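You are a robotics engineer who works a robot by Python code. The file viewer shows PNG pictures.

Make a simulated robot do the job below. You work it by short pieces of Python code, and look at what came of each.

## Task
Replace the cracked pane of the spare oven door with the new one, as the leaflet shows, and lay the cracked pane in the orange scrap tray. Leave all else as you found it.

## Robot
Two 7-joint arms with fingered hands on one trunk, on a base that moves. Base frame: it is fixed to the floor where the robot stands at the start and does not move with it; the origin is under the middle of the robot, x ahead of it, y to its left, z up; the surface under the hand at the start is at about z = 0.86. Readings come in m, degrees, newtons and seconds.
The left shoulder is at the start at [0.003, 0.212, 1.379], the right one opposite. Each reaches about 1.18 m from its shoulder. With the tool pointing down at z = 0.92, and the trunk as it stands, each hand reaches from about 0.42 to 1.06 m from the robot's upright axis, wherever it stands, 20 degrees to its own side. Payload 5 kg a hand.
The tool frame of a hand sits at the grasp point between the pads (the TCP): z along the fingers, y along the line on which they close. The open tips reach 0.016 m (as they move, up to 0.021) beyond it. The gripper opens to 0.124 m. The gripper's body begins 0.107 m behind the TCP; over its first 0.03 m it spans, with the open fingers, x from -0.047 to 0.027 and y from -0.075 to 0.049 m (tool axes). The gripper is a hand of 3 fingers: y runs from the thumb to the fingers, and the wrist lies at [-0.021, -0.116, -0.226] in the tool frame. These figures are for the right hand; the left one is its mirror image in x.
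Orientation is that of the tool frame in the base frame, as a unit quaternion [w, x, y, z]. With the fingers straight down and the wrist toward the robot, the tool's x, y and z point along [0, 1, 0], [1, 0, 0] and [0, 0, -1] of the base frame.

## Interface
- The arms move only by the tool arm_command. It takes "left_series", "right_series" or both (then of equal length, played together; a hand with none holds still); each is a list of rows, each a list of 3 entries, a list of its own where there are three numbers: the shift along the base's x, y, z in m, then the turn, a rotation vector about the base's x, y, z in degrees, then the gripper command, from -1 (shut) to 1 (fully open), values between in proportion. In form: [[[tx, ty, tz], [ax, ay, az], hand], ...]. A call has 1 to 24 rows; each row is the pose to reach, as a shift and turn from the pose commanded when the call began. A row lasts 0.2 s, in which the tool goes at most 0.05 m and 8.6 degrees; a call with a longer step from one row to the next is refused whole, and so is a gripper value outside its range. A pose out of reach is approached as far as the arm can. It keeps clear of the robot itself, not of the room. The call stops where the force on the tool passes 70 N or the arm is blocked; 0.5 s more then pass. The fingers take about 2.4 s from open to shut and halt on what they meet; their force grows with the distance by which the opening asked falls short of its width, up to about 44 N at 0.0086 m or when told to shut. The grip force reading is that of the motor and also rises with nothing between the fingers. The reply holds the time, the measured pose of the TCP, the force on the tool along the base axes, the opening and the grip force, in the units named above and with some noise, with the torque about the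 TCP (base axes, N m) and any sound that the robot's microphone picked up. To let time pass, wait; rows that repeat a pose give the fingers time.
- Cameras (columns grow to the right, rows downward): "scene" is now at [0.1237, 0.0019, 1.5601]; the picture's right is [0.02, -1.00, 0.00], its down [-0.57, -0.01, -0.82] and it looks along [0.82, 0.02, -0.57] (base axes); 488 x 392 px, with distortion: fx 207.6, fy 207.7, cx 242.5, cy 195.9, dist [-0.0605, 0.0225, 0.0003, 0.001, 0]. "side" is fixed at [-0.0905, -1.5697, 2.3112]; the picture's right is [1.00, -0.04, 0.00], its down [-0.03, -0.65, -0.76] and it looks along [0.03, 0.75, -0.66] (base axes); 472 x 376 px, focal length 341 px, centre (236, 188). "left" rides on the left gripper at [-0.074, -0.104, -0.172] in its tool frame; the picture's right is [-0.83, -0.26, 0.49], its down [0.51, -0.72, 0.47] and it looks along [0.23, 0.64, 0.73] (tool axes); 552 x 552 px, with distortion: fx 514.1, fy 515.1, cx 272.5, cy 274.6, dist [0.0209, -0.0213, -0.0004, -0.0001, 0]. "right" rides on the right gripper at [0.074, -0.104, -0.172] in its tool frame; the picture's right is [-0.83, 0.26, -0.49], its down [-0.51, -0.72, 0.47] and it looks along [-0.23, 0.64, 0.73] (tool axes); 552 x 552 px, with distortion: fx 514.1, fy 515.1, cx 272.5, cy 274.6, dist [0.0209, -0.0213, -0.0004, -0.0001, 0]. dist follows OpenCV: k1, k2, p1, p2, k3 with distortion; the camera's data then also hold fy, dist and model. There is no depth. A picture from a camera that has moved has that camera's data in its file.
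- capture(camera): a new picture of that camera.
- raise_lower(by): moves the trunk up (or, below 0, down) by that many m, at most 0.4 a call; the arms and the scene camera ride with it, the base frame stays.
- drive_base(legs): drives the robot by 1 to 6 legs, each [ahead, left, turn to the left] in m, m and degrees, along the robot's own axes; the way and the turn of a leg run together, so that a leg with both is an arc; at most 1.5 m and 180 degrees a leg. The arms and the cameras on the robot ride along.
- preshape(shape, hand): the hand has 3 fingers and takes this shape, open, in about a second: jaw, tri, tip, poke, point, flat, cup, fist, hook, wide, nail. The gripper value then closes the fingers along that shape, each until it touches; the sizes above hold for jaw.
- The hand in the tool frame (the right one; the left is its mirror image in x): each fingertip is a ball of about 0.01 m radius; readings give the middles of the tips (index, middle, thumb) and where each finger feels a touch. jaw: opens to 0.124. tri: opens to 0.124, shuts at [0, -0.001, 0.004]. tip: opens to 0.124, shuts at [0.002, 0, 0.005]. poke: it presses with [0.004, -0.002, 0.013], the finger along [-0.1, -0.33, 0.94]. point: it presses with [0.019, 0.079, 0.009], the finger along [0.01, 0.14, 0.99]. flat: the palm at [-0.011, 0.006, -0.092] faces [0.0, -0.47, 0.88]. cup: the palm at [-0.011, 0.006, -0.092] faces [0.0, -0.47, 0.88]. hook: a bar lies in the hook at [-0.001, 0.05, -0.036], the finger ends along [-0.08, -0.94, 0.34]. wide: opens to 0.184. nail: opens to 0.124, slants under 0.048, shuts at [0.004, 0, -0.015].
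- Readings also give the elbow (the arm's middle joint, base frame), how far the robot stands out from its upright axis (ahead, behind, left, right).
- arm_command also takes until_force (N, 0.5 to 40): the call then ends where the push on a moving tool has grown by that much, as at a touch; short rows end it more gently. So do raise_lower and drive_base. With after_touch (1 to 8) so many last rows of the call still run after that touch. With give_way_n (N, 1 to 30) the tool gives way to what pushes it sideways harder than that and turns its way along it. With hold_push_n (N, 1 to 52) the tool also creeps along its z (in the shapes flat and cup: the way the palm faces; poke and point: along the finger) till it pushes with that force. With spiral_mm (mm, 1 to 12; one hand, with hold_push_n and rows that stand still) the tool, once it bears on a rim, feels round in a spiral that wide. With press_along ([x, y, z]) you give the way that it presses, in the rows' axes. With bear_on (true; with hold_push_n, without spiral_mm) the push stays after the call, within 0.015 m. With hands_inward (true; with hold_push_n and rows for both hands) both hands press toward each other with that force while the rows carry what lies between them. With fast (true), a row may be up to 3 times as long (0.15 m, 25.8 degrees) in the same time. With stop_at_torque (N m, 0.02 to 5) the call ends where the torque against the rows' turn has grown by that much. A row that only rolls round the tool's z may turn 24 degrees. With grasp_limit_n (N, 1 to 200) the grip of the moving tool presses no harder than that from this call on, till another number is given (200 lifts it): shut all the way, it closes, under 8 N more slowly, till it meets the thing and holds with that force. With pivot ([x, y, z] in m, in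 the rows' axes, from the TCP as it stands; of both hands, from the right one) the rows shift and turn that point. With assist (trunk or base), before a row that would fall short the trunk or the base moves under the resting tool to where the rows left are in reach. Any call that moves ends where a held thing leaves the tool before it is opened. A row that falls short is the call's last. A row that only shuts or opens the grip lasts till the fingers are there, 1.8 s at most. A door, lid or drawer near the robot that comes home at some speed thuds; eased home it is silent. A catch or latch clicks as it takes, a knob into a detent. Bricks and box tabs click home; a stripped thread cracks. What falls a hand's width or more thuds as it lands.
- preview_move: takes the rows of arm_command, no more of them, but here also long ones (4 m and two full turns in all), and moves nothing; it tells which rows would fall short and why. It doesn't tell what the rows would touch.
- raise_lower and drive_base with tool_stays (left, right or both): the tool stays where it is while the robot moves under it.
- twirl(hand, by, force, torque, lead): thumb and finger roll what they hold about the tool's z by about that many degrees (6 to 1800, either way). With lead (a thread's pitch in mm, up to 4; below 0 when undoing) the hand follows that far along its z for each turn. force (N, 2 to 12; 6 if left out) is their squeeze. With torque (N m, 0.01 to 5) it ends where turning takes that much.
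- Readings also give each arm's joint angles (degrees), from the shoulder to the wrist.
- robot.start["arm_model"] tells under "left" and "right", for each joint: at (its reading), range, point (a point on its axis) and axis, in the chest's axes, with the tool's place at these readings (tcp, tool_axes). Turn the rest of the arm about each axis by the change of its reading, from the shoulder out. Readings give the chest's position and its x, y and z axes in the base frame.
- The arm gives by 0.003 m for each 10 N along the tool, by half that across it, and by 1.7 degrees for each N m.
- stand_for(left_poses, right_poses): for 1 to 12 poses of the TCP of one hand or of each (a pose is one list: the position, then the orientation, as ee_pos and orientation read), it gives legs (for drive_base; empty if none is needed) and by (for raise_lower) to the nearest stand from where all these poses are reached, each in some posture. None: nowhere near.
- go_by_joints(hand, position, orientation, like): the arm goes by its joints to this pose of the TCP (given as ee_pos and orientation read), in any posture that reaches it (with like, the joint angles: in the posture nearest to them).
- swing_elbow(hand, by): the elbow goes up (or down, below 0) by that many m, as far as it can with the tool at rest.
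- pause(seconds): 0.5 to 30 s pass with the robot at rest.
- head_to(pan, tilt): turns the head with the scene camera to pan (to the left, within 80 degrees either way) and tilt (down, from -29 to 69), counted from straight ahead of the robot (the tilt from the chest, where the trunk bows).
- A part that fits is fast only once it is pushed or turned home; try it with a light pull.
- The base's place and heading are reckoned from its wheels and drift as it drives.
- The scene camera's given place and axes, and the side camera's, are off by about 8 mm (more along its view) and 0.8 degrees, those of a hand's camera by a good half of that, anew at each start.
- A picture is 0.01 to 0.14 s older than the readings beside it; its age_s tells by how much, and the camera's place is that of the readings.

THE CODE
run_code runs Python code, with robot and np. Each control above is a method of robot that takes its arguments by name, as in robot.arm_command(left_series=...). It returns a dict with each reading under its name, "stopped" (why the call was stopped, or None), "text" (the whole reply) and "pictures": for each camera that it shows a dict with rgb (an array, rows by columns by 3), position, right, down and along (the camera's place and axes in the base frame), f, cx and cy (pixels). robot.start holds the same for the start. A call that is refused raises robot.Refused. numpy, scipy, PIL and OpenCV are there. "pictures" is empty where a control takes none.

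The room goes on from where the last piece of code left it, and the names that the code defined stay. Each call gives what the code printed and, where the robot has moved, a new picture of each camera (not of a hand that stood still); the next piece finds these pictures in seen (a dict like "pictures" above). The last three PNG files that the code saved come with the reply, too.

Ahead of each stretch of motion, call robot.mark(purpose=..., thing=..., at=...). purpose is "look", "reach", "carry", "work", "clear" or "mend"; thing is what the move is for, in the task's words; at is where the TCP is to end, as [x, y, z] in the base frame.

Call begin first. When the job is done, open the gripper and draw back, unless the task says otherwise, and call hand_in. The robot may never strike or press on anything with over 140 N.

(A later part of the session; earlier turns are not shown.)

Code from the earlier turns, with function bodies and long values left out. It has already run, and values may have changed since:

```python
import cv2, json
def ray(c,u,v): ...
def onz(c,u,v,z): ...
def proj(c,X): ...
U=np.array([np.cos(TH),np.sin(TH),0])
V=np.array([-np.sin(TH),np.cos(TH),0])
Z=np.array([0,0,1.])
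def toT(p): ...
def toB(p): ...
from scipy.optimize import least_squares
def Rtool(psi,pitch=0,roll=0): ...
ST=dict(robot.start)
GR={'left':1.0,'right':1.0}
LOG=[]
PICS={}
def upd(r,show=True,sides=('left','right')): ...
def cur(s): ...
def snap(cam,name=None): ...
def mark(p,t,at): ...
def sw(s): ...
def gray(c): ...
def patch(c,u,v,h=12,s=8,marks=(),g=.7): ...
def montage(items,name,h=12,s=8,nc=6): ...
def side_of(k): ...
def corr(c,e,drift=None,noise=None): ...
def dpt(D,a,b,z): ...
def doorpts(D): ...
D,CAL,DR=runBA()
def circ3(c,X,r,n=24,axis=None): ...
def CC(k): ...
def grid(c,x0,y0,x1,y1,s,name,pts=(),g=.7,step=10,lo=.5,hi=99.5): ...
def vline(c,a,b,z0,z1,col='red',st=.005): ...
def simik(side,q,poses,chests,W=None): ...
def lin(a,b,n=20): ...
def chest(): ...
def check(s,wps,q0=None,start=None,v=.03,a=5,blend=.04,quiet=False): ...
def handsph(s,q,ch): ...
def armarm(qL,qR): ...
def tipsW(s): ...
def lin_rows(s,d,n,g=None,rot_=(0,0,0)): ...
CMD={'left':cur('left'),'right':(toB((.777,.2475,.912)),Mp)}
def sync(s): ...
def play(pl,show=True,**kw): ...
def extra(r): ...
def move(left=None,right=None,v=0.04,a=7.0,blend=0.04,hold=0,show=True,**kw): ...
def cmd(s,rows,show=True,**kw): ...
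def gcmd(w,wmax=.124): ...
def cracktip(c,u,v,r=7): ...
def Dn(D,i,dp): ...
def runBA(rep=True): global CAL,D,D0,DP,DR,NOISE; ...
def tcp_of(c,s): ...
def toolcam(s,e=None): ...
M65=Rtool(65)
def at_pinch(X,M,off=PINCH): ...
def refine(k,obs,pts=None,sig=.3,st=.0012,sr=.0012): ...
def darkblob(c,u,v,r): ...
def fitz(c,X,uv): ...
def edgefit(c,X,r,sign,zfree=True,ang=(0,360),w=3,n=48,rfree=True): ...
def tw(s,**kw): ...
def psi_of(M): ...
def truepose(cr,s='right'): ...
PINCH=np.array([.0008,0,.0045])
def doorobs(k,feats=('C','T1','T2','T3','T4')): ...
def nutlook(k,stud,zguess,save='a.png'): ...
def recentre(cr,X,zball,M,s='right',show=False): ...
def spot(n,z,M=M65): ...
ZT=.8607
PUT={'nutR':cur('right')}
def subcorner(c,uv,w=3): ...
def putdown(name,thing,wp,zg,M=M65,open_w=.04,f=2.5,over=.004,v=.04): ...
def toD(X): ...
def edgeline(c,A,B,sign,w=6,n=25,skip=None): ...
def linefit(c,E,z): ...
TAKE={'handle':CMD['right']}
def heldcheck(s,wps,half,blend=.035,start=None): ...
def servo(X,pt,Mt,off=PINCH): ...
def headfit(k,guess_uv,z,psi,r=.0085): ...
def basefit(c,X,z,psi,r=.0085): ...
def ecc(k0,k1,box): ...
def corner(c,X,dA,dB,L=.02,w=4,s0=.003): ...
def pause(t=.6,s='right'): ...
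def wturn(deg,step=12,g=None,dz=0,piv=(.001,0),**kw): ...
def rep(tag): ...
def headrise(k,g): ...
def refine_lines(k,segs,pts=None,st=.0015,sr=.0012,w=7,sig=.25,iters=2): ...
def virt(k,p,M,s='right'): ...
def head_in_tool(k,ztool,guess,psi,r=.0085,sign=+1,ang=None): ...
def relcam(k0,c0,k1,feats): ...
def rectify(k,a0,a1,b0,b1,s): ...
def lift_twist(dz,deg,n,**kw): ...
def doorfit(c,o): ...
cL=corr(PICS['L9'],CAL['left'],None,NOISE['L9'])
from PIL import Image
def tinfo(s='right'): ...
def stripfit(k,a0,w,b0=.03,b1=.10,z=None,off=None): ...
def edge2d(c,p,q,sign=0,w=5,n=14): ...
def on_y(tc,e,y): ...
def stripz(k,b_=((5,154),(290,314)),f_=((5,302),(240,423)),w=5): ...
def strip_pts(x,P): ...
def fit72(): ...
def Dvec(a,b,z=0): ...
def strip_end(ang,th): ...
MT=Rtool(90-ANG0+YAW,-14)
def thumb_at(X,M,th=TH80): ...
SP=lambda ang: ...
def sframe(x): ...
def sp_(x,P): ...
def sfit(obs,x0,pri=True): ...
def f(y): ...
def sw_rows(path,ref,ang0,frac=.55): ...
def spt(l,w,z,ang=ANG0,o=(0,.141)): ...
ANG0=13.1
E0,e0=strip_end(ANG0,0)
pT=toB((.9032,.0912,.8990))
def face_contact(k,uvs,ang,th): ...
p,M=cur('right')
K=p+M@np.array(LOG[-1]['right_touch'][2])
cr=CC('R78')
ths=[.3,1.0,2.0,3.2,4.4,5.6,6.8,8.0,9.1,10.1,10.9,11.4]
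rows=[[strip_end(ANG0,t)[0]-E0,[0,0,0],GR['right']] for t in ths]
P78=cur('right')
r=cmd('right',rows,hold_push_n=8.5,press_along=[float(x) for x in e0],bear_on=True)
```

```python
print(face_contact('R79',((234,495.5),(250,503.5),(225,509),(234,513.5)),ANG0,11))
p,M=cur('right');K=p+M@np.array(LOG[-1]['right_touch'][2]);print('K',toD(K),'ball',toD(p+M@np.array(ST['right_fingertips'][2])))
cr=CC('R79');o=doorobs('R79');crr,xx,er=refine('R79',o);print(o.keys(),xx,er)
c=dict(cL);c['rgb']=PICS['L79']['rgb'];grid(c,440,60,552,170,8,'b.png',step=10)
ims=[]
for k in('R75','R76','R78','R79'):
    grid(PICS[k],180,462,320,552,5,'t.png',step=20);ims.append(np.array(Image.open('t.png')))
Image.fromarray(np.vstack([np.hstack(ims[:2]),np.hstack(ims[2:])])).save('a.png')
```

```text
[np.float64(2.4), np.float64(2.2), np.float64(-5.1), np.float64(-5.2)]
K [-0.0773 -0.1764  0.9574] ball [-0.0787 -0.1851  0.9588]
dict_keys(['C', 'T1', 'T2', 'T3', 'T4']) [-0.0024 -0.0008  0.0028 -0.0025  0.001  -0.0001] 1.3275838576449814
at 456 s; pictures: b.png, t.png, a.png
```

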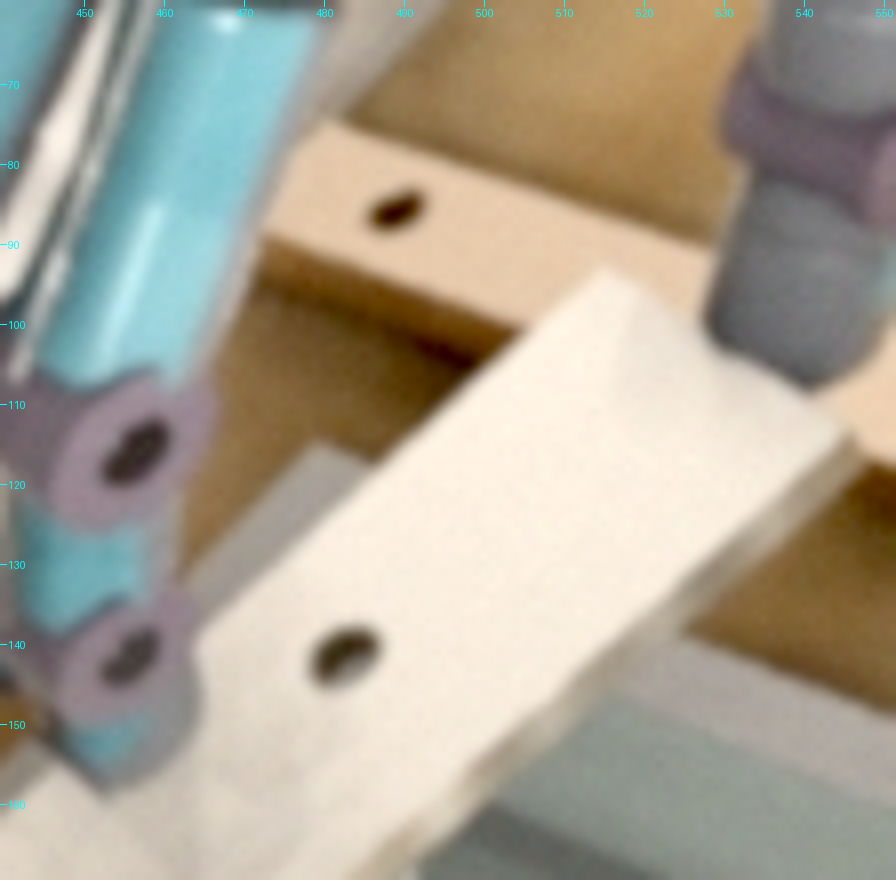

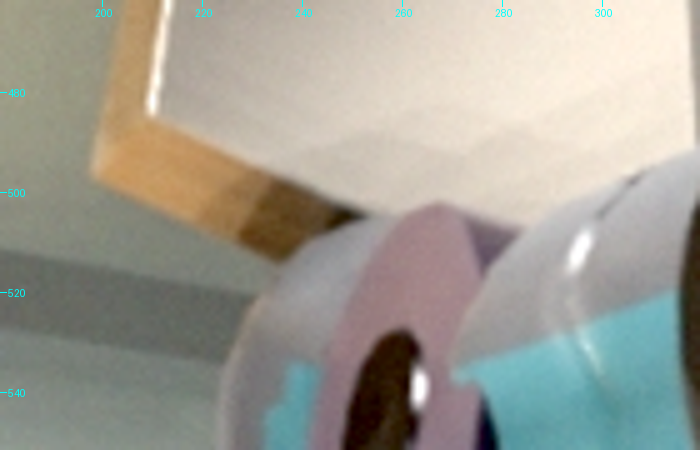

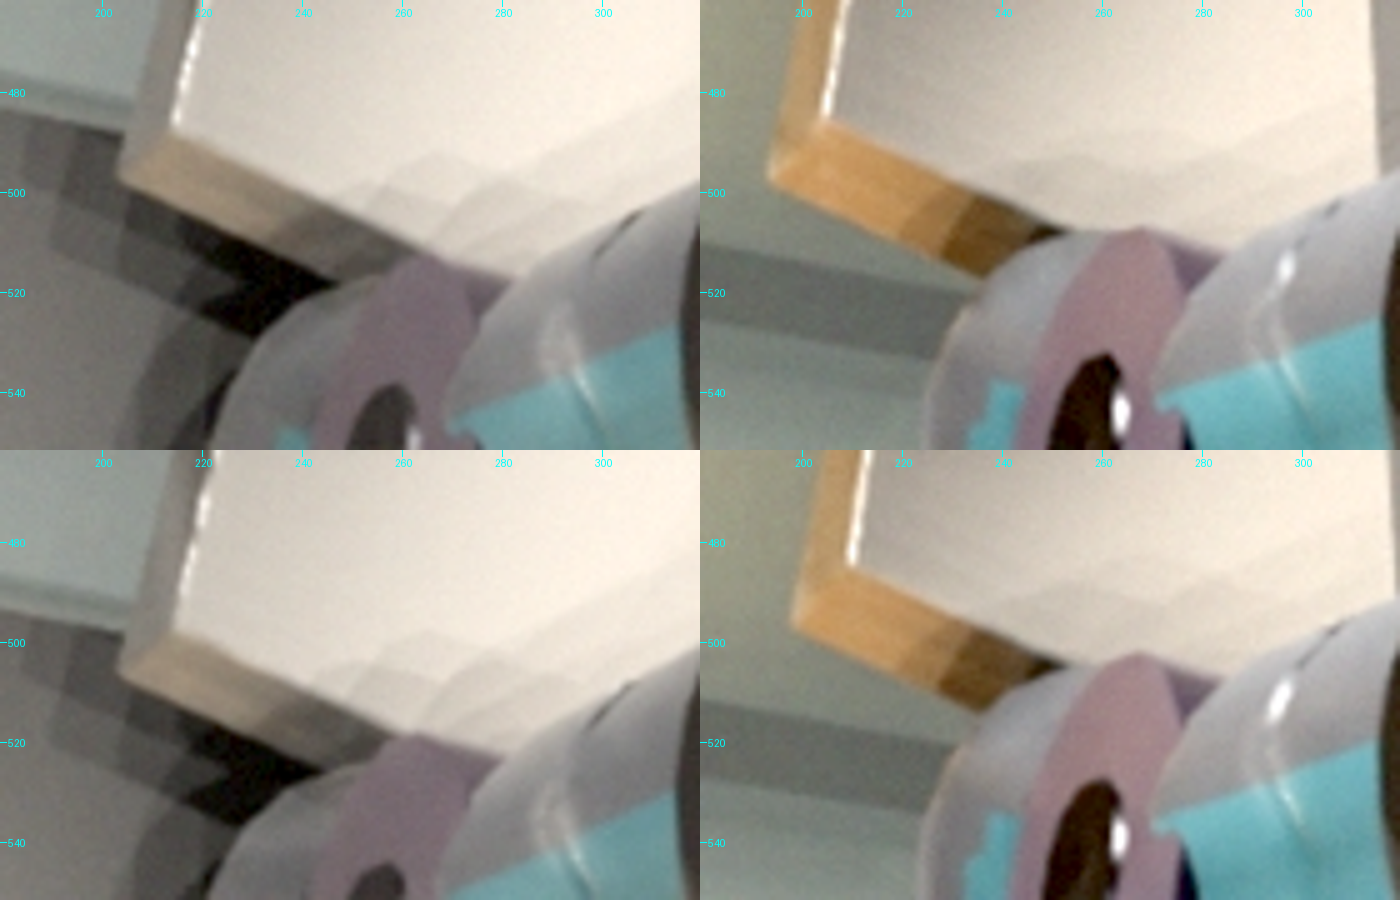

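```python
Ecur=strip_end(ANG0,10)[0]
ths=[9.6,8.7,7.5,6.2,4.9,3.6,2.4,1.4,.6,0]
rows=[[strip_end(ANG0,t)[0]-Ecur,[0,0,0],GR['right']] for t in ths]
r=cmd('right',rows,hold_push_n=8.5,press_along=[float(x) for x in e0],bear_on=True);tinfo()
snap('right','R80');p,M=cur('right');print('K',toD(p+M@np.array(LOG[-1]['right_touch'][2])),'ball',toD(p+M@np.array(ST['right_fingertips'][2])))
grid(CC('R80'),160,440,330,552,7,'a.png',step=20)
for l in LOG:
    if 305<l['clock']<314 or 359<l['clock']<373 or 386<l['clock']<390: print(l['clock'],l.get('right_shape'),l['right_gripper_force'],toT(l['right_force']).round(1),l['right_wrist_torque'],l['stopped'] and l['stopped'][:70])
```

```text
t 461.7 stopped: None {}
  right T [0.907  0.1034 0.9071] F [ -3.8 -10.7  -0.1] w 0.0792 gf 0.1 q [73.7, 56.9, -94.5, 100.5, 86.1, -19.6, -16.7] elb [ 0.706 -0.433  1.264]
  extra {'right_still pressing with': 8.5, 'right_touch': [None, None, [-0.0005, -0.0435, 0.0058]]}
  tips [[8.1, 49.3, 5.0], [-15.9, 49.3, 4.0], [-0.3, -51.3, 3.4]] touch rel [None, None, [-0.2, 7.8, 2.4]] torque [-0.12  0.05  0.01]
K [-0.0762 -0.1819  0.8913] ball [-0.0782 -0.1898  0.8918]
308.5 tip 0.1 [0.2 0.4 0.3] [0.05, 0.03, 0.02] None
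310.3 tip 24.8 [-1.5 -0.4  0.2] [0.03, 0.0, 0.0] None
311.3 tip 24.3 [-1.8 -0.9 -4.3] [-0.03, 0.0, 0.03] None
312.0 tip 24.9 [-2.3 -1.  20.4] [0.01, 0.02, -0.05] None
313.3 tip 22.2 [ 0.3 -1.1  0.5] [0.0, 0.04, 0.01] stopped in row 4 (right hand): the held thing left the tool; the comma
359.3 nail 0.0 [-1.  -0.7  3.8] [-0.08, -0.02, -0.04] stopped in row 8 (right hand): the force on the tool changed by as muc
361.5 nail 16.1 [-0.1 -0.3  3.1] [-0.03, 0.0, -0.02] None
363.0 nail 15.7 [ 0.2 -2.  10.6] [-0.1, 0.03, -0.02] None
363.9 nail 15.9 [-1.1  2.  -5.6] [0.01, -0.05, 0.05] None
366.2 nail 0.2 [0.4 0.1 0.5] [0.01, 0.01, 0.03] None
367.1 nail 0.1 [-1.1  0.6 -0.3] [0.0, -0.01, 0.04] None
368.6 nail 0.0 [ 0.2 -0.4  1. ] [-0.06, 0.01, 0.01] stopped in row 5 (right hand): the force on the tool changed by as muc
369.7 nail 43.7 [1.4 0.3 0.4] [0.03, 0.06, -0.03] None
370.8 nail 44.0 [-0.3  0.7  0.1] [0.02, -0.04, 0.0] None
371.7 nail 44.5 [-0.2  0.3 -0.2] [0.02, 0.03, 0.0] None
387.2 nail 43.7 [-0.1 -1.3  6.7] [0.06, 0.07, 0.02] None
388.4 nail 44.3 [-0.2  3.4  1.3] [0.0, -0.02, -0.04] None
389.2 nail 44.2 [-0.8  0.8 -0.2] [0.0, 0.01, 0.01] None
at 462 s; pictures: scene, right, side, a.png
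```

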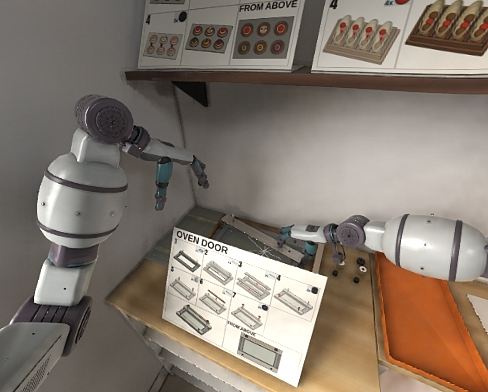

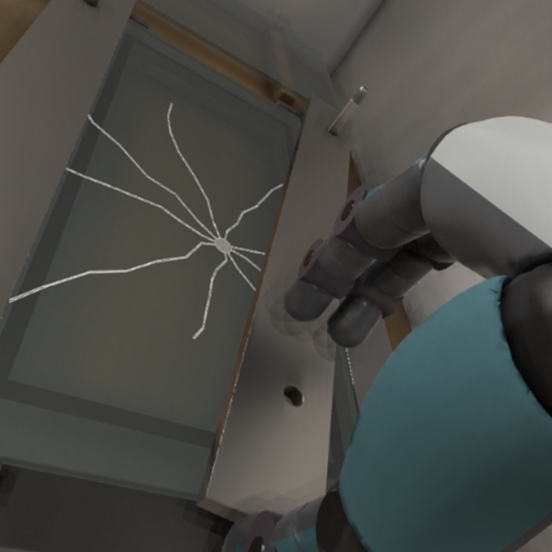

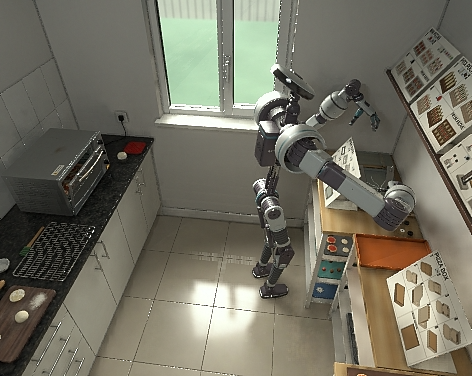

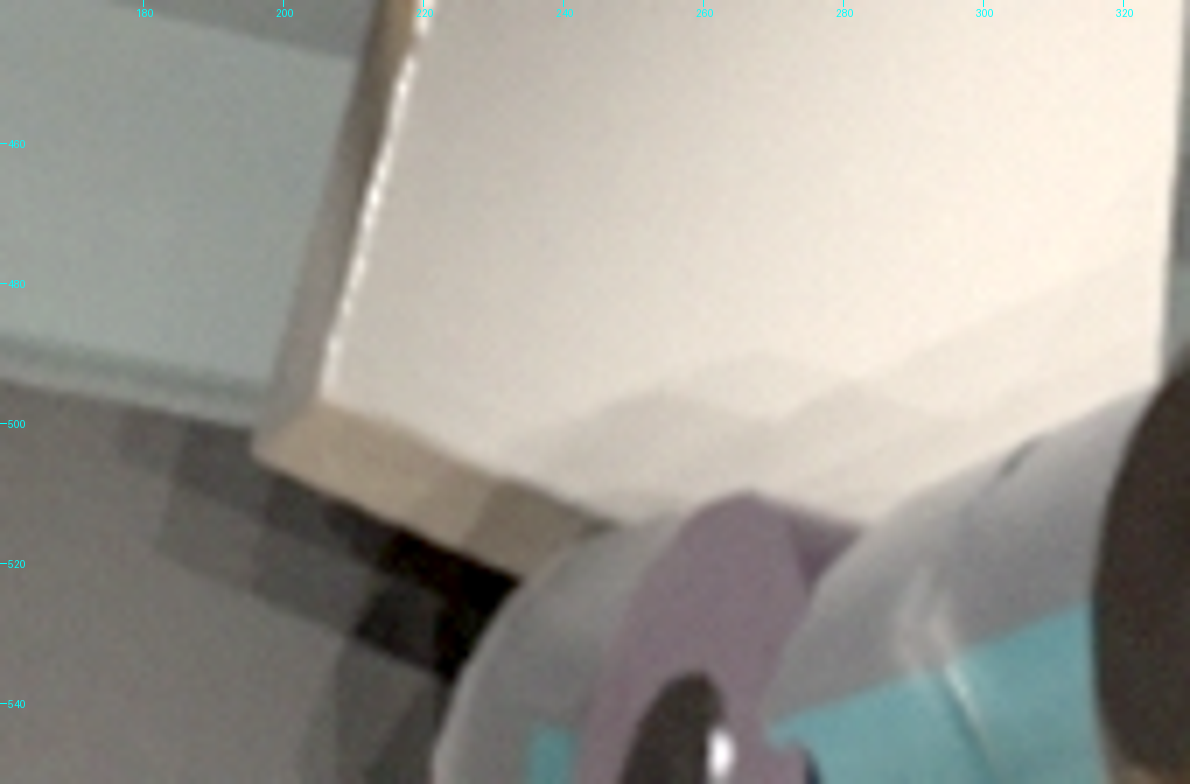

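```python
mark('look','rear strip',cur('right')[0]-Z*.006)
rows=[[-Z*d,[0,0,0],GR['right']] for d in(.002,.004,.006,.006,.006)]
r=cmd('right',rows,hold_push_n=8.5,press_along=[float(x) for x in e0]);tinfo()
p,M=cur('right');print(toT(r['right_mean force']),'K',toD(p+M@np.array(LOG[-1]['right_touch'][2])),'ball',toD(p+M@np.array(ST['right_fingertips'][2])))
snap('right','R81');grid(CC('R81'),160,440,330,552,7,'a.png',step=20)
```

```text
t 463.2 stopped: None {}
  right T [0.9065 0.1021 0.9018] F [ -2.7 -10.4   4.2] w 0.0784 gf 0.0 q [73.3, 56.8, -94.5, 100.2, 86.3, -19.5, -17.2] elb [ 0.707 -0.434  1.261]
  extra {'left_mean force': [0.2, 0.43, 0.11], 'right_mean force': [-4.75, -9.64, 4.31], 'right_touch': [None, None, [-0.0001, -0.0412, 0.0057]]}
  tips [[8.1, 49.3, 5.0], [-15.9, 49.3, 4.0], [0.0, -48.8, 4.8]] touch rel [None, None, [-0.1, 7.6, 0.9]] torque [-0.28  0.08 -0.01]
[ -3.0039 -10.3184   4.31  ] K [-0.0766 -0.181   0.8867] ball [-0.0784 -0.1884  0.8858]
at 463 s; pictures: scene, right, side, a.png
```

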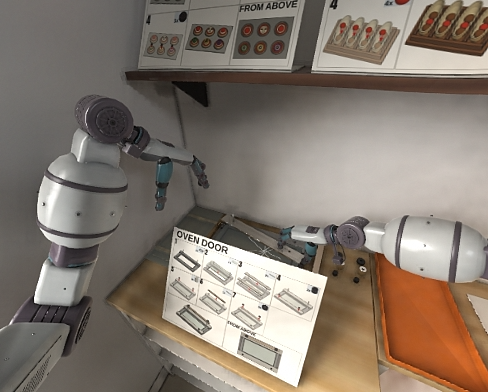

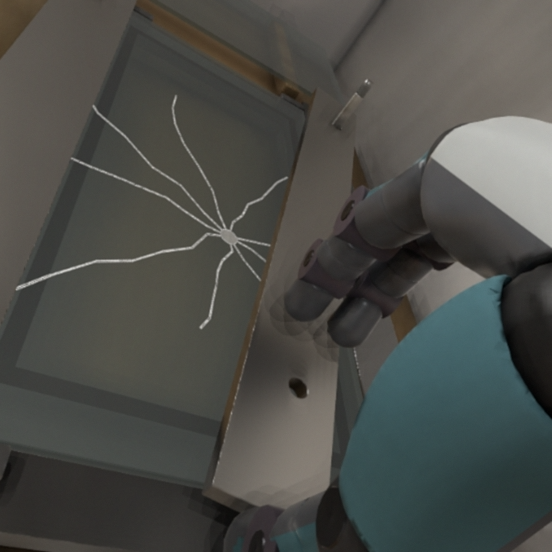

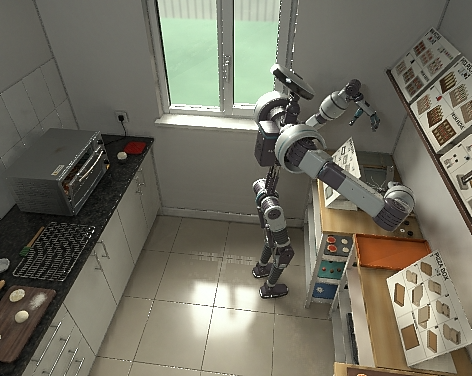

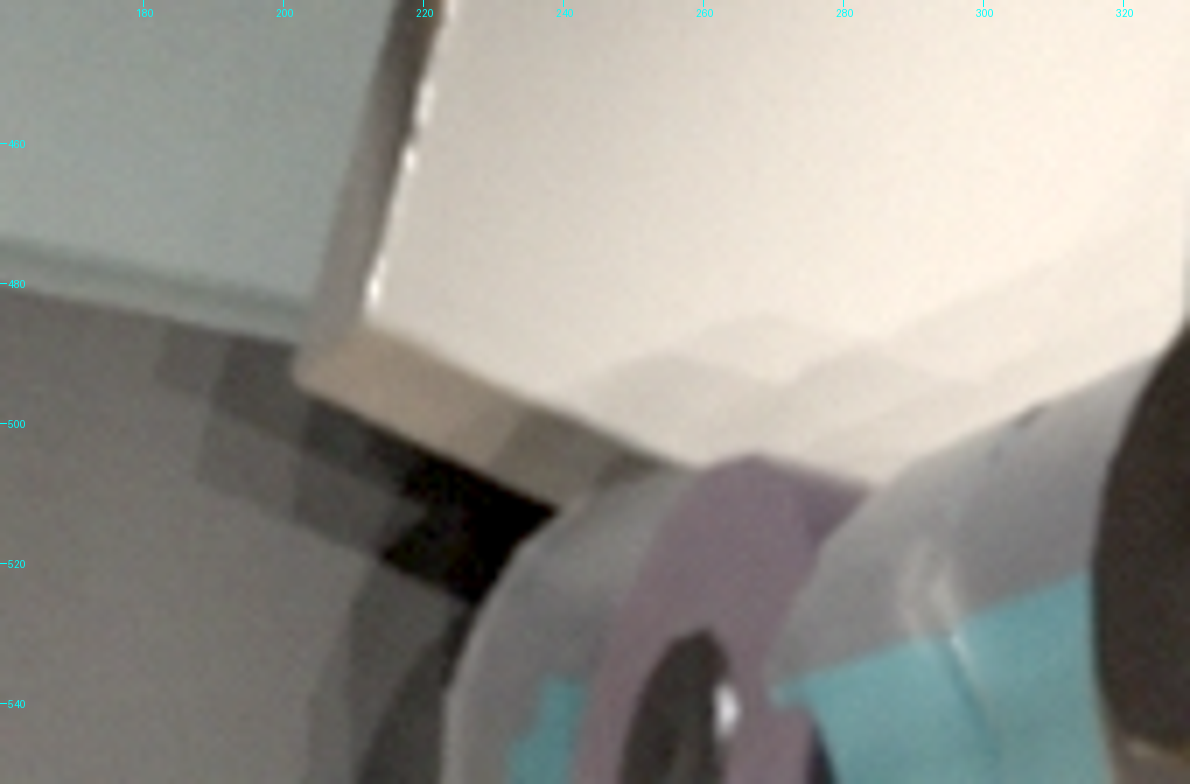

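```python
p0,M0_=CMD['right']
pN=PUT['nutL'][0].copy()
mark('mend','nut (as a prop for the strip)',pN)
w1=[(p0-e0*.012,M0_,GR['right']),(p0-e0*.016+Z*.04,M0_,GR['right']),(toB((.955,-.03,.965)),M65,GR['right'])]
q1,e1=check('right',w1,blend=.008)
move(right=w1,blend=.008,v=.035,show=False)
upd(robot.preshape(shape='tip',hand='right'),show=False);GR['right']=1.0
g=gcmd(.042);p0=CMD['right'][0];tgt=pN+Z*.022
rows=[]
for i in range(9):
    f=(i+1)/9;fx=min(1,f*1.4);fx=fx*fx*(3-2*fx);fz=f**2*(3-2*f)*f**.7;d=tgt-p0;rows.append([d*np.array([fx,fx,fz]),[0,0,0],max(g,1-(i+1)*.17)])
cmd('right',rows)
snap('right','R82');cr=CC('R82')
Xn=pN+M65@np.array([PINCH[0],0,0]);Xn[2]=ZT+.0134
grid(cr,0,200,420,552,3,'a.png',[tuple(proj(cr,Xn)[0])]+[(*proj(cr,t)[0],'yellow') for t in tipsW('right')],step=20)
```

```text
check right {'leaf': (0.107, 'cam'), 'rear': (0.045, 'wrist'), 'left': (0.516, 'palm'), 'shelf': (0.135, 'fore')} margin [88.0, 81.0, 52.0, 40.0, 77.0, 78.0, 154.0] swivel 98 q [82.0, 66.0, -95.0, 101.0, 86.0, -37.0, -9.0]
t 468.4 stopped: None {}
  right T [ 0.9886 -0.0652  0.898 ] F [-0.6 -1.  -0.1] w 0.0339 gf 0.0 q [75.6, 64.3, -93.0, 92.3, 94.1, -32.8, -22.7] elb [ 0.678 -0.483  1.291]
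at 468 s; pictures: scene, right, side, a.png
```

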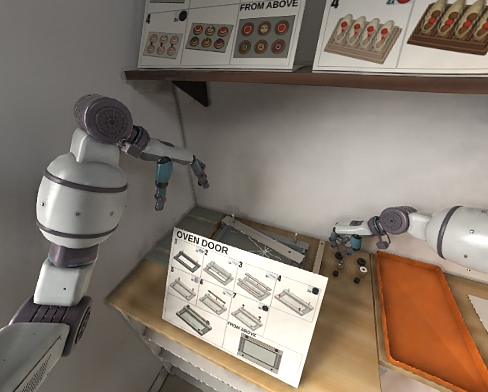

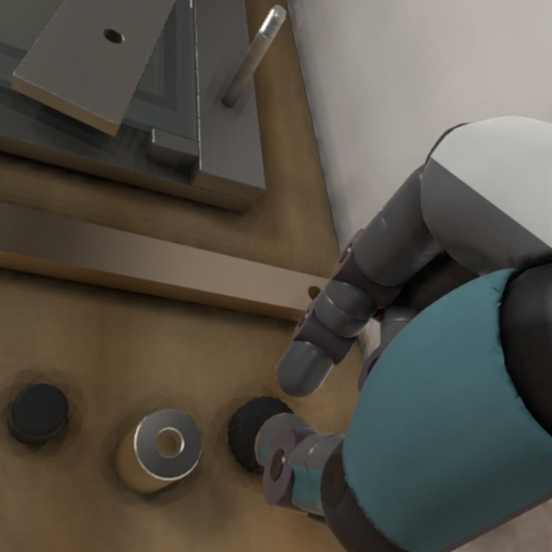

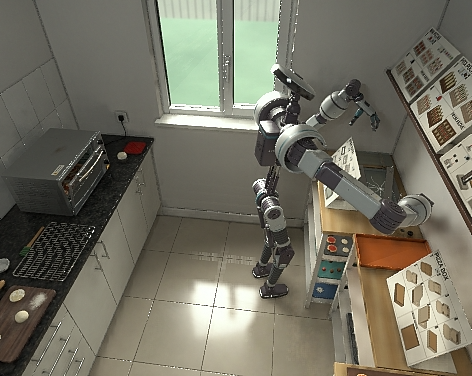

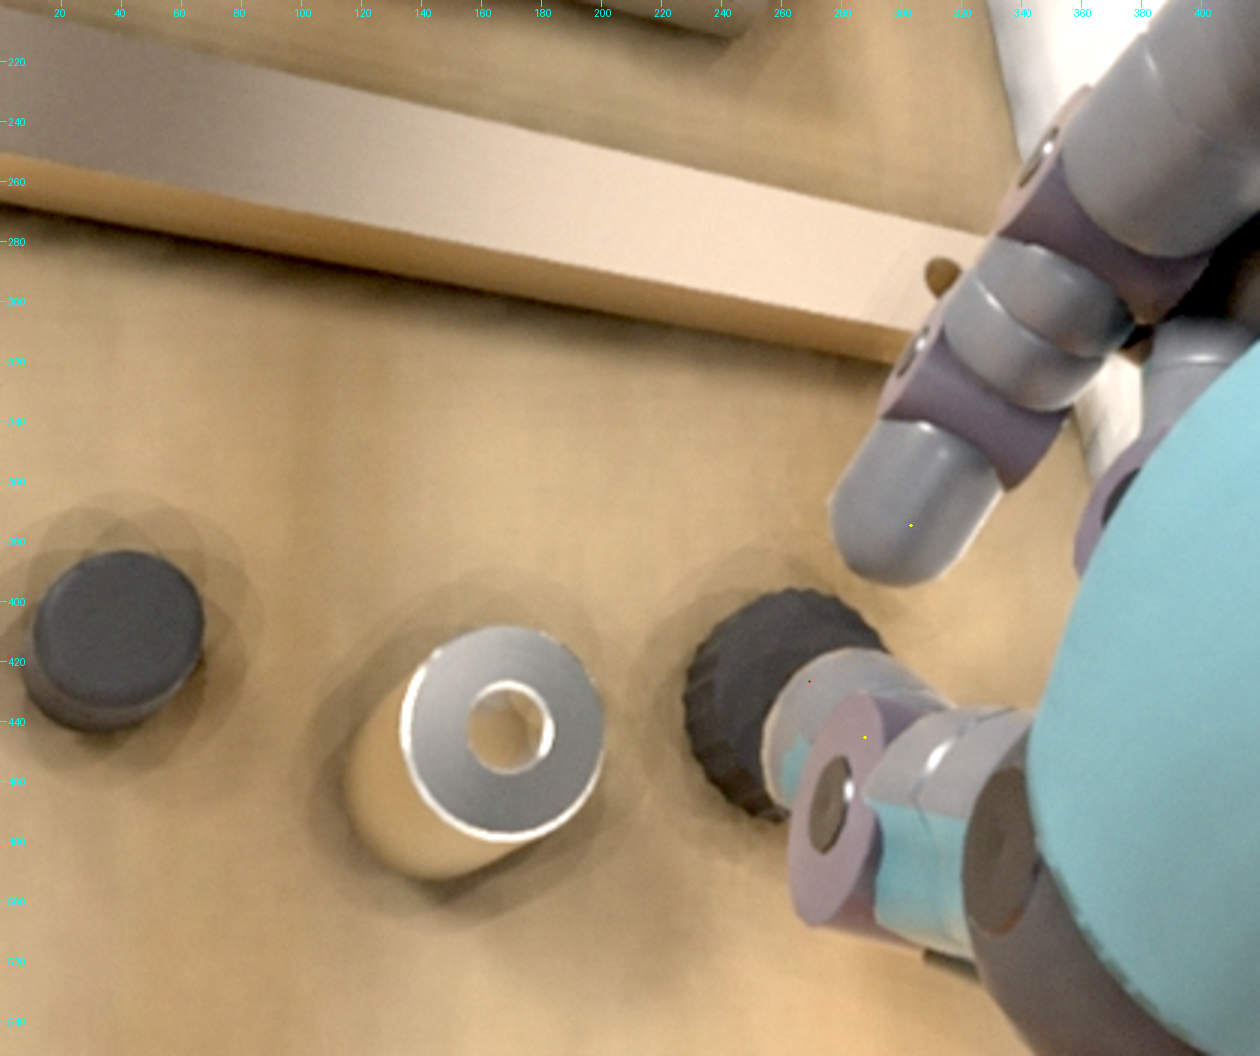

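```python
print('spL',toT(onz(cr,168.5,443.5,ZT+.026)),'capL',toT(onz(cr,39,409,ZT+.0128)),ST['right_fingertips'])
print('strip hole',toD(onz(cr,114,36.5,.8923)),'stud',toD(onz(cr,279,10,.9442)))
g=gcmd(.048)
r=cmd('right',[[-Z*d-V*.001,[0,0,0],g] for d in(.004,.010,.015,.019,.022,.025)],until_force=2,show=False);print(r['stopped'],toT(cur('right')[0]),ST['right_grip_width'])
cmd('right',[[[0,0,0],[0,0,0],-1]],grasp_limit_n=10);tinfo();TAKE['nutL']=cur('right')
```

```text
spL [ 0.9391 -0.0767  0.8867] capL [ 0.8986 -0.062   0.8735] [[0.0026, 0.0124, 0.0007], [-0.0125, -0.0044, -0.0585], [0.0015, -0.0171, 0.0003]]
strip hole [-0.0619 -0.1282  0.8923] stud [ 0.0013 -0.1372  0.9442]
stopped in row 6 (right hand): the force on the tool changed by as much as was asked; the commanded pose now lies on the row's line, as far along as the tool got [ 0.9872 -0.0653  0.876 ] 0.0475
t 472.6 stopped: None {}
  right T [ 0.988  -0.0656  0.8772] F [ 0.2 -0.4 -0.3] w 0.0257 gf 10.2 q [74.7, 63.4, -94.1, 90.8, 94.8, -31.0, -24.0] elb [ 0.682 -0.478  1.283]
  extra {'left_mean force': [0.01, 0.05, 0.12], 'right_mean force': [0.04, -0.2, 0.08], 'right_touch': [[0.0023, 0.0161, 0.0054], None, [0.0008, -0.0131, 0.0038]]}
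  tips [[1.7, 22.9, 4.4], [-13.0, -5.0, -64.1], [-0.4, -20.0, 3.7]] touch rel [[0.6, -6.8, 1.0], None, [1.2, 6.9, 0.1]] torque [0.02 0.01 0.03]
at 473 s; pictures: scene, right, side
```

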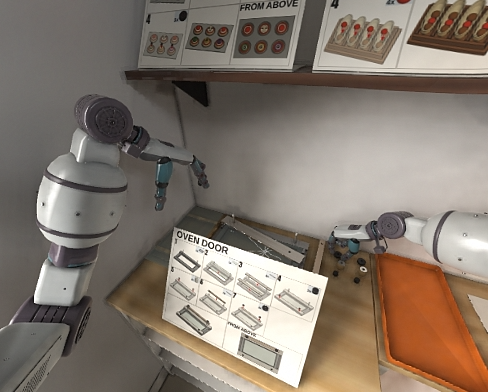

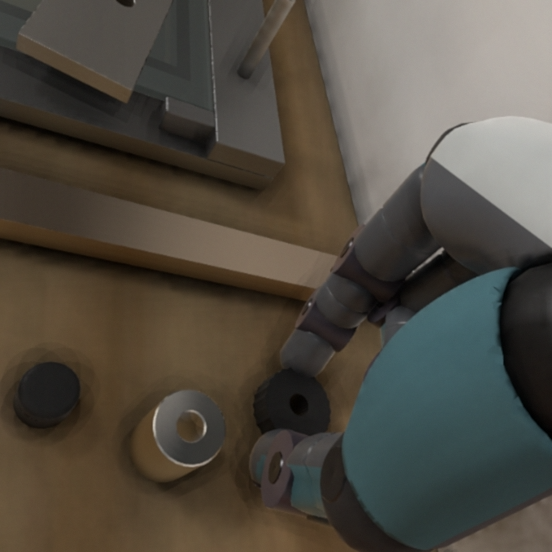

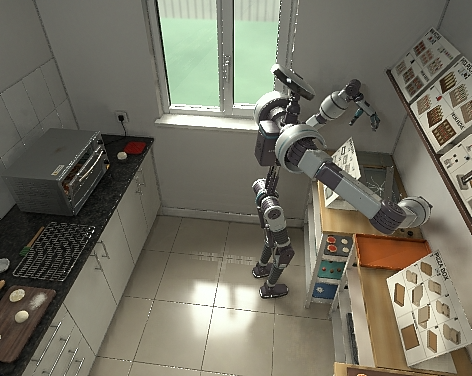

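```python
snap('left','L83');c=dict(cL);c['rgb']=PICS['L83']['rgb']
# the left camera against the fixed surroundings, then the door
g0=gray(PICS['L52']).astype(np.float32);g1=gray(PICS['L83']).astype(np.float32)
def shift(g0,g1,x0,y0,x1,y1):
    w=np.eye(2,3,dtype=np.float32);w[0,2]=x0;w[1,2]=y0
    cc_,w=cv2.findTransformECC(g0[y0:y1,x0:x1].copy(),g1,w,cv2.MOTION_TRANSLATION,(3,100,1e-6),None,3);return round(cc_,3),(w[:,2]-[x0,y0]).round(2)
print('leaflet',shift(g0,g1,420,480,545,545),'new pane corner',shift(g0,g1,218,335,245,365),'front pin',shift(g0,g1,398,425,426,453),'crack',shift(g0,g1,452,240,490,275),'stud R',shift(g0,g1,442,108,460,126),'stud L',shift(g0,g1,266,289,282,304))
grid(c,430,90,552,260,6,'b.png',[tuple(p) for p in proj(c,list(doorpts(D).values()))],step=10)
```

```text
leaflet (0.998, array([0.77, 0.44])) new pane corner (0.99, array([0.63, 1.03])) front pin (0.981, array([0.36, 0.95])) crack (0.982, array([-0.53,  1.35])) stud R (0.99, array([-1.43,  2.04])) stud L (0.992, array([-0.12,  1.61]))
at 473 s; pictures: b.png
```

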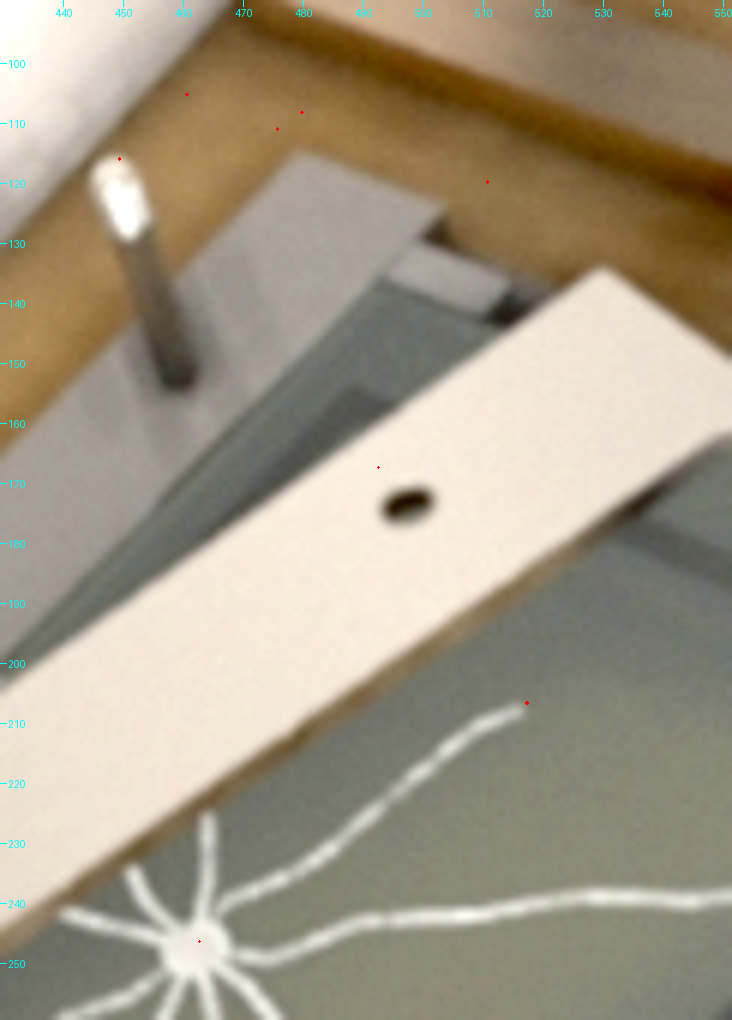

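```python
drift=np.array([.7,.7]);P0=doorpts(D)
o={'sR':proj(c,P0['sR'])[0]+[-1.43,2.04]-drift,'sL':proj(c,P0['sL'])[0]+[-.12,1.61]-drift,'C':proj(c,P0['C'])[0]+[-.53,1.35]-drift}
pinL=dpt(D,-.2025,.14,.9);uvp=proj(c,pinL)[0]+[.36,.95]-drift
def f(x):
    d=dict(D);d.update(u=x[0],v=x[1],yaw=x[2]);pts=doorpts(d);return np.r_[(proj(c,[pts[n] for n in o])-np.array(list(o.values()))).ravel(),proj(c,dpt(d,-.2025,.14,.9))[0]-uvp]
s=least_squares(f,[D['u'],D['v'],D['yaw']],x_scale=.001);print(s.x,s.fun.round(2))
D.update(u=s.x[0],v=s.x[1],yaw=s.x[2]);YAW=np.degrees(D['yaw']);sR=dpt(D,0,-D['sp'],D['zs']);sL=dpt(D,0,D['sp'],D['zs'])
h=toD(onz(c,*(np.array([497.3,173.6])-drift),.8923));ANG0=np.degrees(np.arctan2(-h[0],.141-h[1]));print(h,ANG0)
M77=Rtool(76)
NUTP=(-.0075,-.058)
gN=dpt(D,*NUTP,.885+.0165)-M77@np.array([.001,.0012,0])
p0,M0_=CMD['right']
wp=[(p0+Z*.05,M0_,-1),(toB((.945,.08,.945)),Rtool(72),-1),(gN-U*.012+Z*.04,M77,-1),(gN+Z*.008,M77,-1)]
check('right',wp)
mark('mend','nut (as a prop for the strip)',gN)
move(right=wp,blend=.025)
snap('right','R84');cr=CC('R84')
grid(cr,100,200,420,552,3,'a.png',[tuple(q) for q in proj(cr,[spt(-l,.019,.8923,ANG0) for l in(.15,.18,.2,.22,.25)]+[dpt(D,a,b,.885) for a in(-.018,.018) for b in(0,-.03,-.06)])],step=20)
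```

```text
[ 0.9788  0.2452 -0.0209] [ 0.15 -0.62 -0.17  0.23 -0.15 -0.22 -0.04  0.34]
[-0.0639 -0.1309  0.8923] 13.216009739285731
check right {'leaf': (0.143, 'cam'), 'rear': (0.005, 'wrist'), 'left': (0.399, 'palm'), 'shelf': (0.135, 'upper')} margin [88.0, 64.0, 52.0, 47.0, 69.0, 76.0, 149.0] swivel 93 q [80.0, 41.0, -94.0, 84.0, 87.0, -37.0, -14.0]
t 475.7 stopped: None {}
  right T [0.9731 0.1867 0.9105] F [0.3 0.7 0.3] w 0.0258 gf 10.2 q [79.6, 40.7, -93.7, 83.4, 87.7, -37.7, -14.8] elb [ 0.769 -0.306  1.265]
  extra {'right_touch': [[0.0026, 0.0163, 0.0049], None, [0.0006, -0.0134, 0.0043]]}
at 476 s; pictures: scene, right, side, a.png
```

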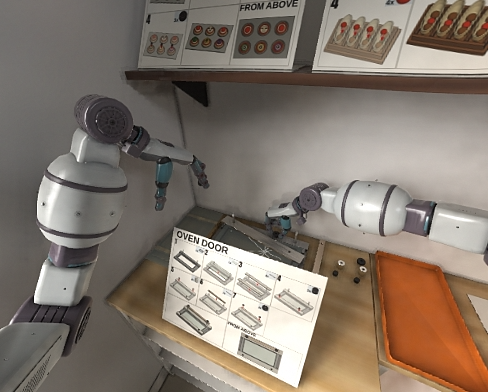

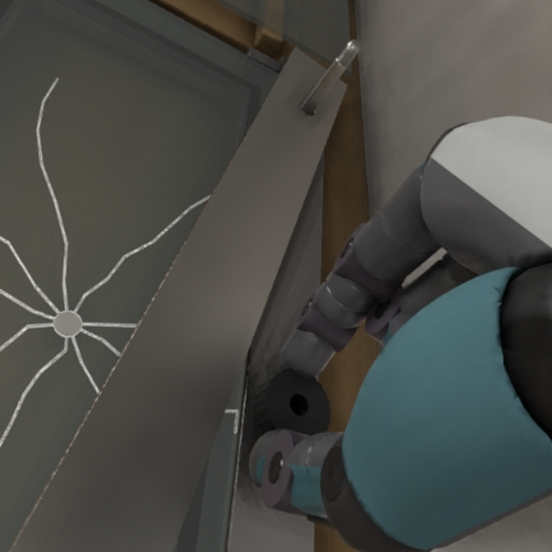

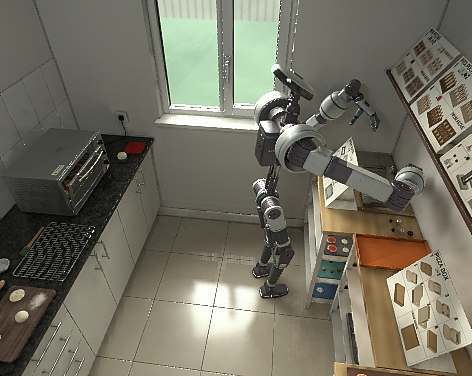

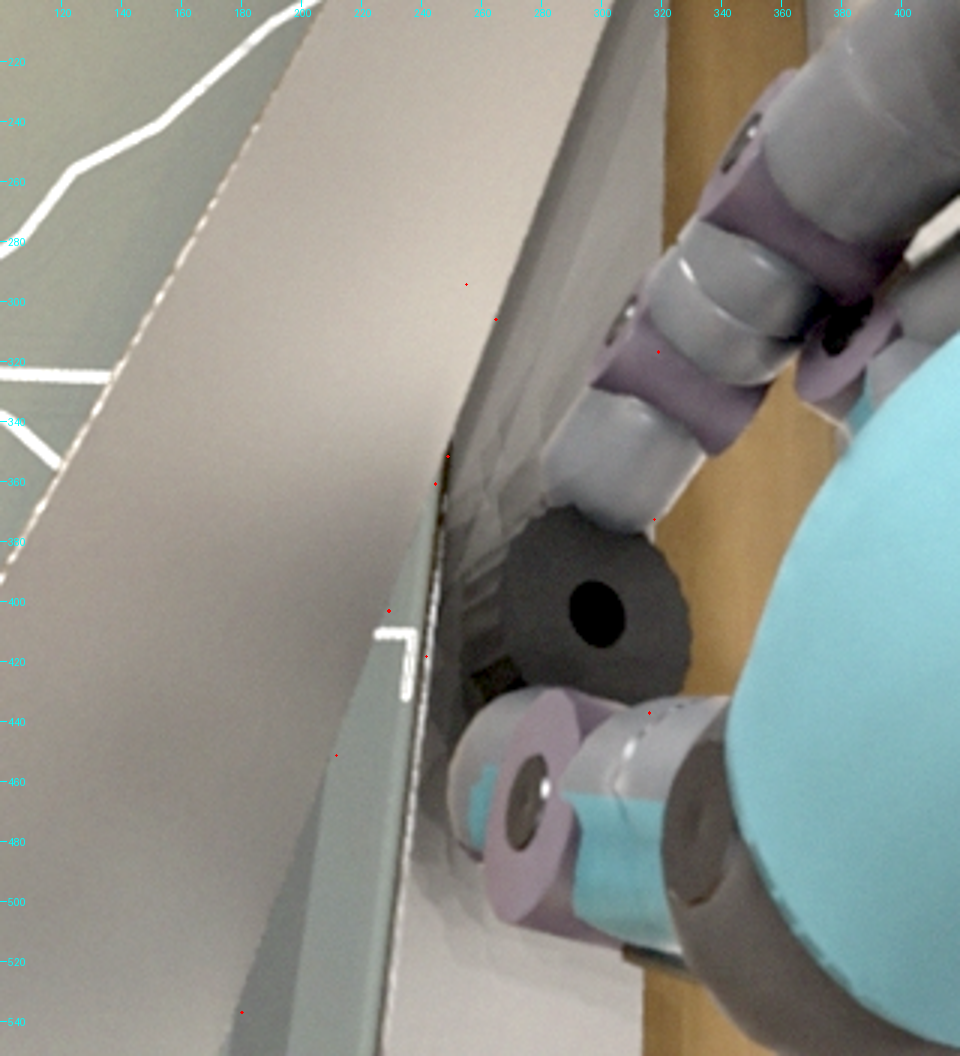

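```python
r=cmd('right',lin_rows('right',-Z*.013-U*.001,6),until_force=2.5,show=False);print(r['stopped'],toD(cur('right')[0]))
PUT['nutprop']=cur('right');snap('right','Rput_nutprop')
cmd('right',[[[0,0,0],[0,0,0],gcmd(.044)]]*2,show=False,grasp_limit_n=200);snap('right','Rrel_nutprop')
E0,e0=strip_end(ANG0,0);MT=Rtool(90-ANG0+YAW,-14)
pT=thumb_at(E0-e0*.016,MT);pT[2]=.8998
mark('mend','rear strip',pT)
p0,M0_=CMD['right']
w1=[(p0+Z*.04,M0_,GR['right']),(toB((.925,.125,.96)),Rtool(76,-7),GR['right'])]
check('right',w1);move(right=w1,blend=.02,show=False)
upd(robot.preshape(shape='jaw',hand='right'),show=False);GR['right']=1.0
move(right=[(pT+Z*.035,MT,gcmd(.08)),(pT+Z*.004,MT,gcmd(.08))],v=.02,blend=.02,show=False)
r=cmd('right',lin_rows('right',-Z*.0045,2),until_force=2,show=False)
print(r['stopped'],[toD(t).round(4) for t in tipsW('right')])
r=cmd('right',lin_rows('right',e0*.016,7),until_force=5);tinfo()
print([toD(t).round(4) for t in tipsW('right')])
snap('right','R85');snap('left','L85')
c=dict(cL);c['rgb']=PICS['L85']['rgb'];grid(c,380,60,552,260,5,'b.png',step=20)
```

```text
stopped in row 6 (right hand): the force on the tool changed by as much as was asked; the commanded pose now lies on the row's line, as far along as the tool got [-0.0076 -0.0595  0.9015]
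check right {'leaf': (0.119, 'cam'), 'rear': (0.005, 'wrist'), 'left': (0.4, 'palm'), 'shelf': (0.139, 'upper')} margin [89.0, 64.0, 53.0, 44.0, 77.0, 76.0, 158.0] swivel 94 q [79.0, 54.0, -92.0, 100.0, 85.0, -32.0, -11.0]
None [array([-0.0676, -0.1026,  0.9066]), array([-0.0431, -0.109 ,  0.907 ]), array([-0.081 , -0.2003,  0.8837])]
t 486.4 stopped: stopped in row 7 (right hand): the force on the tool changed by as much as was asked; the commanded pose now lies on the row's line, as far along as the tool got {}
  right T [0.9067 0.1046 0.8986] F [-1.2 -5.6  0.2] w 0.0798 gf 0.0 q [70.8, 56.5, -91.5, 99.7, 86.8, -20.2, -19.0] elb [ 0.705 -0.431  1.25 ]
  extra {'right_touch': [None, None, [-0.0008, -0.0463, 0.0043]]}
  tips [[8.8, 50.1, 5.7], [-16.5, 49.6, 5.1], [0.1, -53.0, 2.8]] touch rel [None, None, [-0.9, 6.7, 1.5]] torque [-0.07 -0.02 -0.01]
[array([-0.0662, -0.0913,  0.9051]), array([-0.0417, -0.0977,  0.9055]), array([-0.0808, -0.1914,  0.8832])]
at 486 s; pictures: scene, right, side, b.png
```

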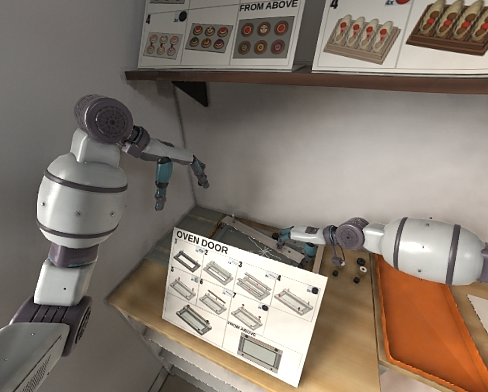

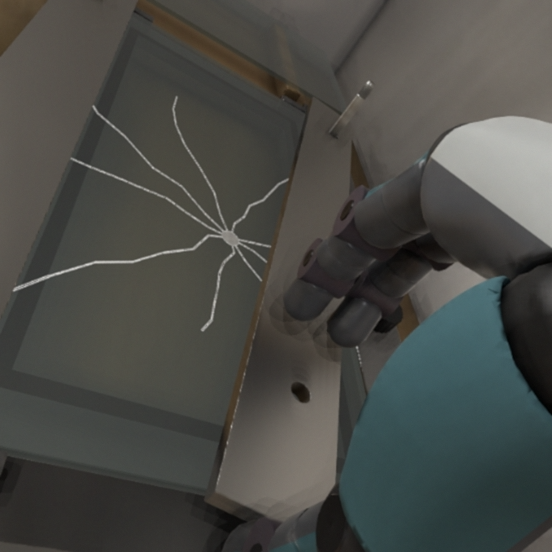

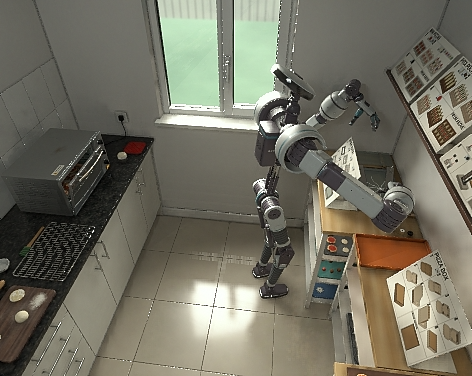

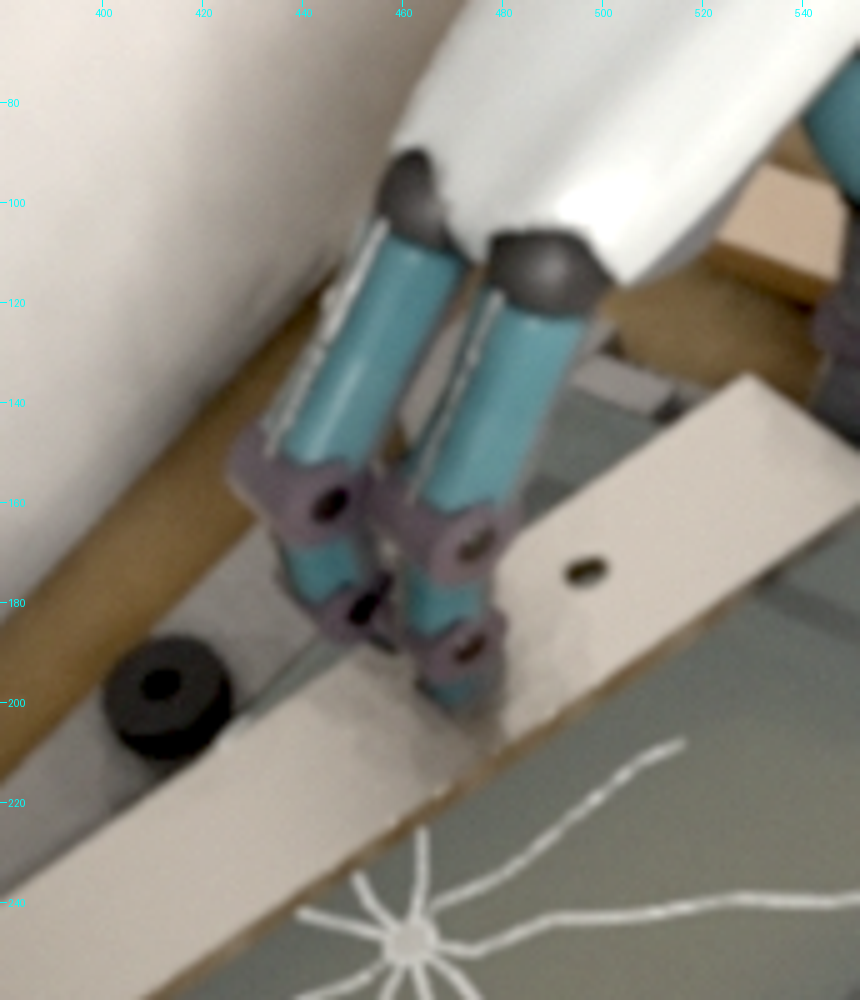

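```python
p0,M0_=CMD['right'];Kt=np.array(LOG[-1]['right_touch'][2])
path=[(ANG0,.3),(ANG0,1.1),(ANG0,2.2),(ANG0,3.3),(ANG0-.4,4.2),(ANG0-1.5,4.7),(ANG0-3,4.8),(ANG0-4.6,4.8),(ANG0-6.2,4.7),(5.8,4.4),(5.4,3.9),(5.4,3.4),(5.4,3.0)]
rows=sw_rows(path,E0,ANG0,frac=.8)
r=cmd('right',rows,hold_push_n=6,press_along=[float(x) for x in strip_end(9,0)[1]]);tinfo()
snap('right','R86');snap('left','L86')
c=dict(cL);c['rgb']=PICS['L86']['rgb'];grid(c,230,60,552,400,3,'b.png',step=20)
```

```text
t 489.5 stopped: None {}
  right T [0.9471 0.0943 0.9211] F [-0.9 -7.4 -0.3] w 0.0794 gf 0.1 q [68.2, 55.3, -82.9, 92.2, 107.6, -30.0, -44.4] elb [ 0.703 -0.424  1.24 ]
  extra {'right_touch': [None, None, [0.0003, -0.0409, 0.0042]]}
  tips [[8.8, 50.1, 5.7], [-16.5, 49.6, 5.1], [1.0, -50.7, 3.9]] touch rel [None, None, [-0.7, 9.8, 0.3]] torque [-0.06  0.02  0.01]
at 490 s; pictures: scene, right, side, b.png
```

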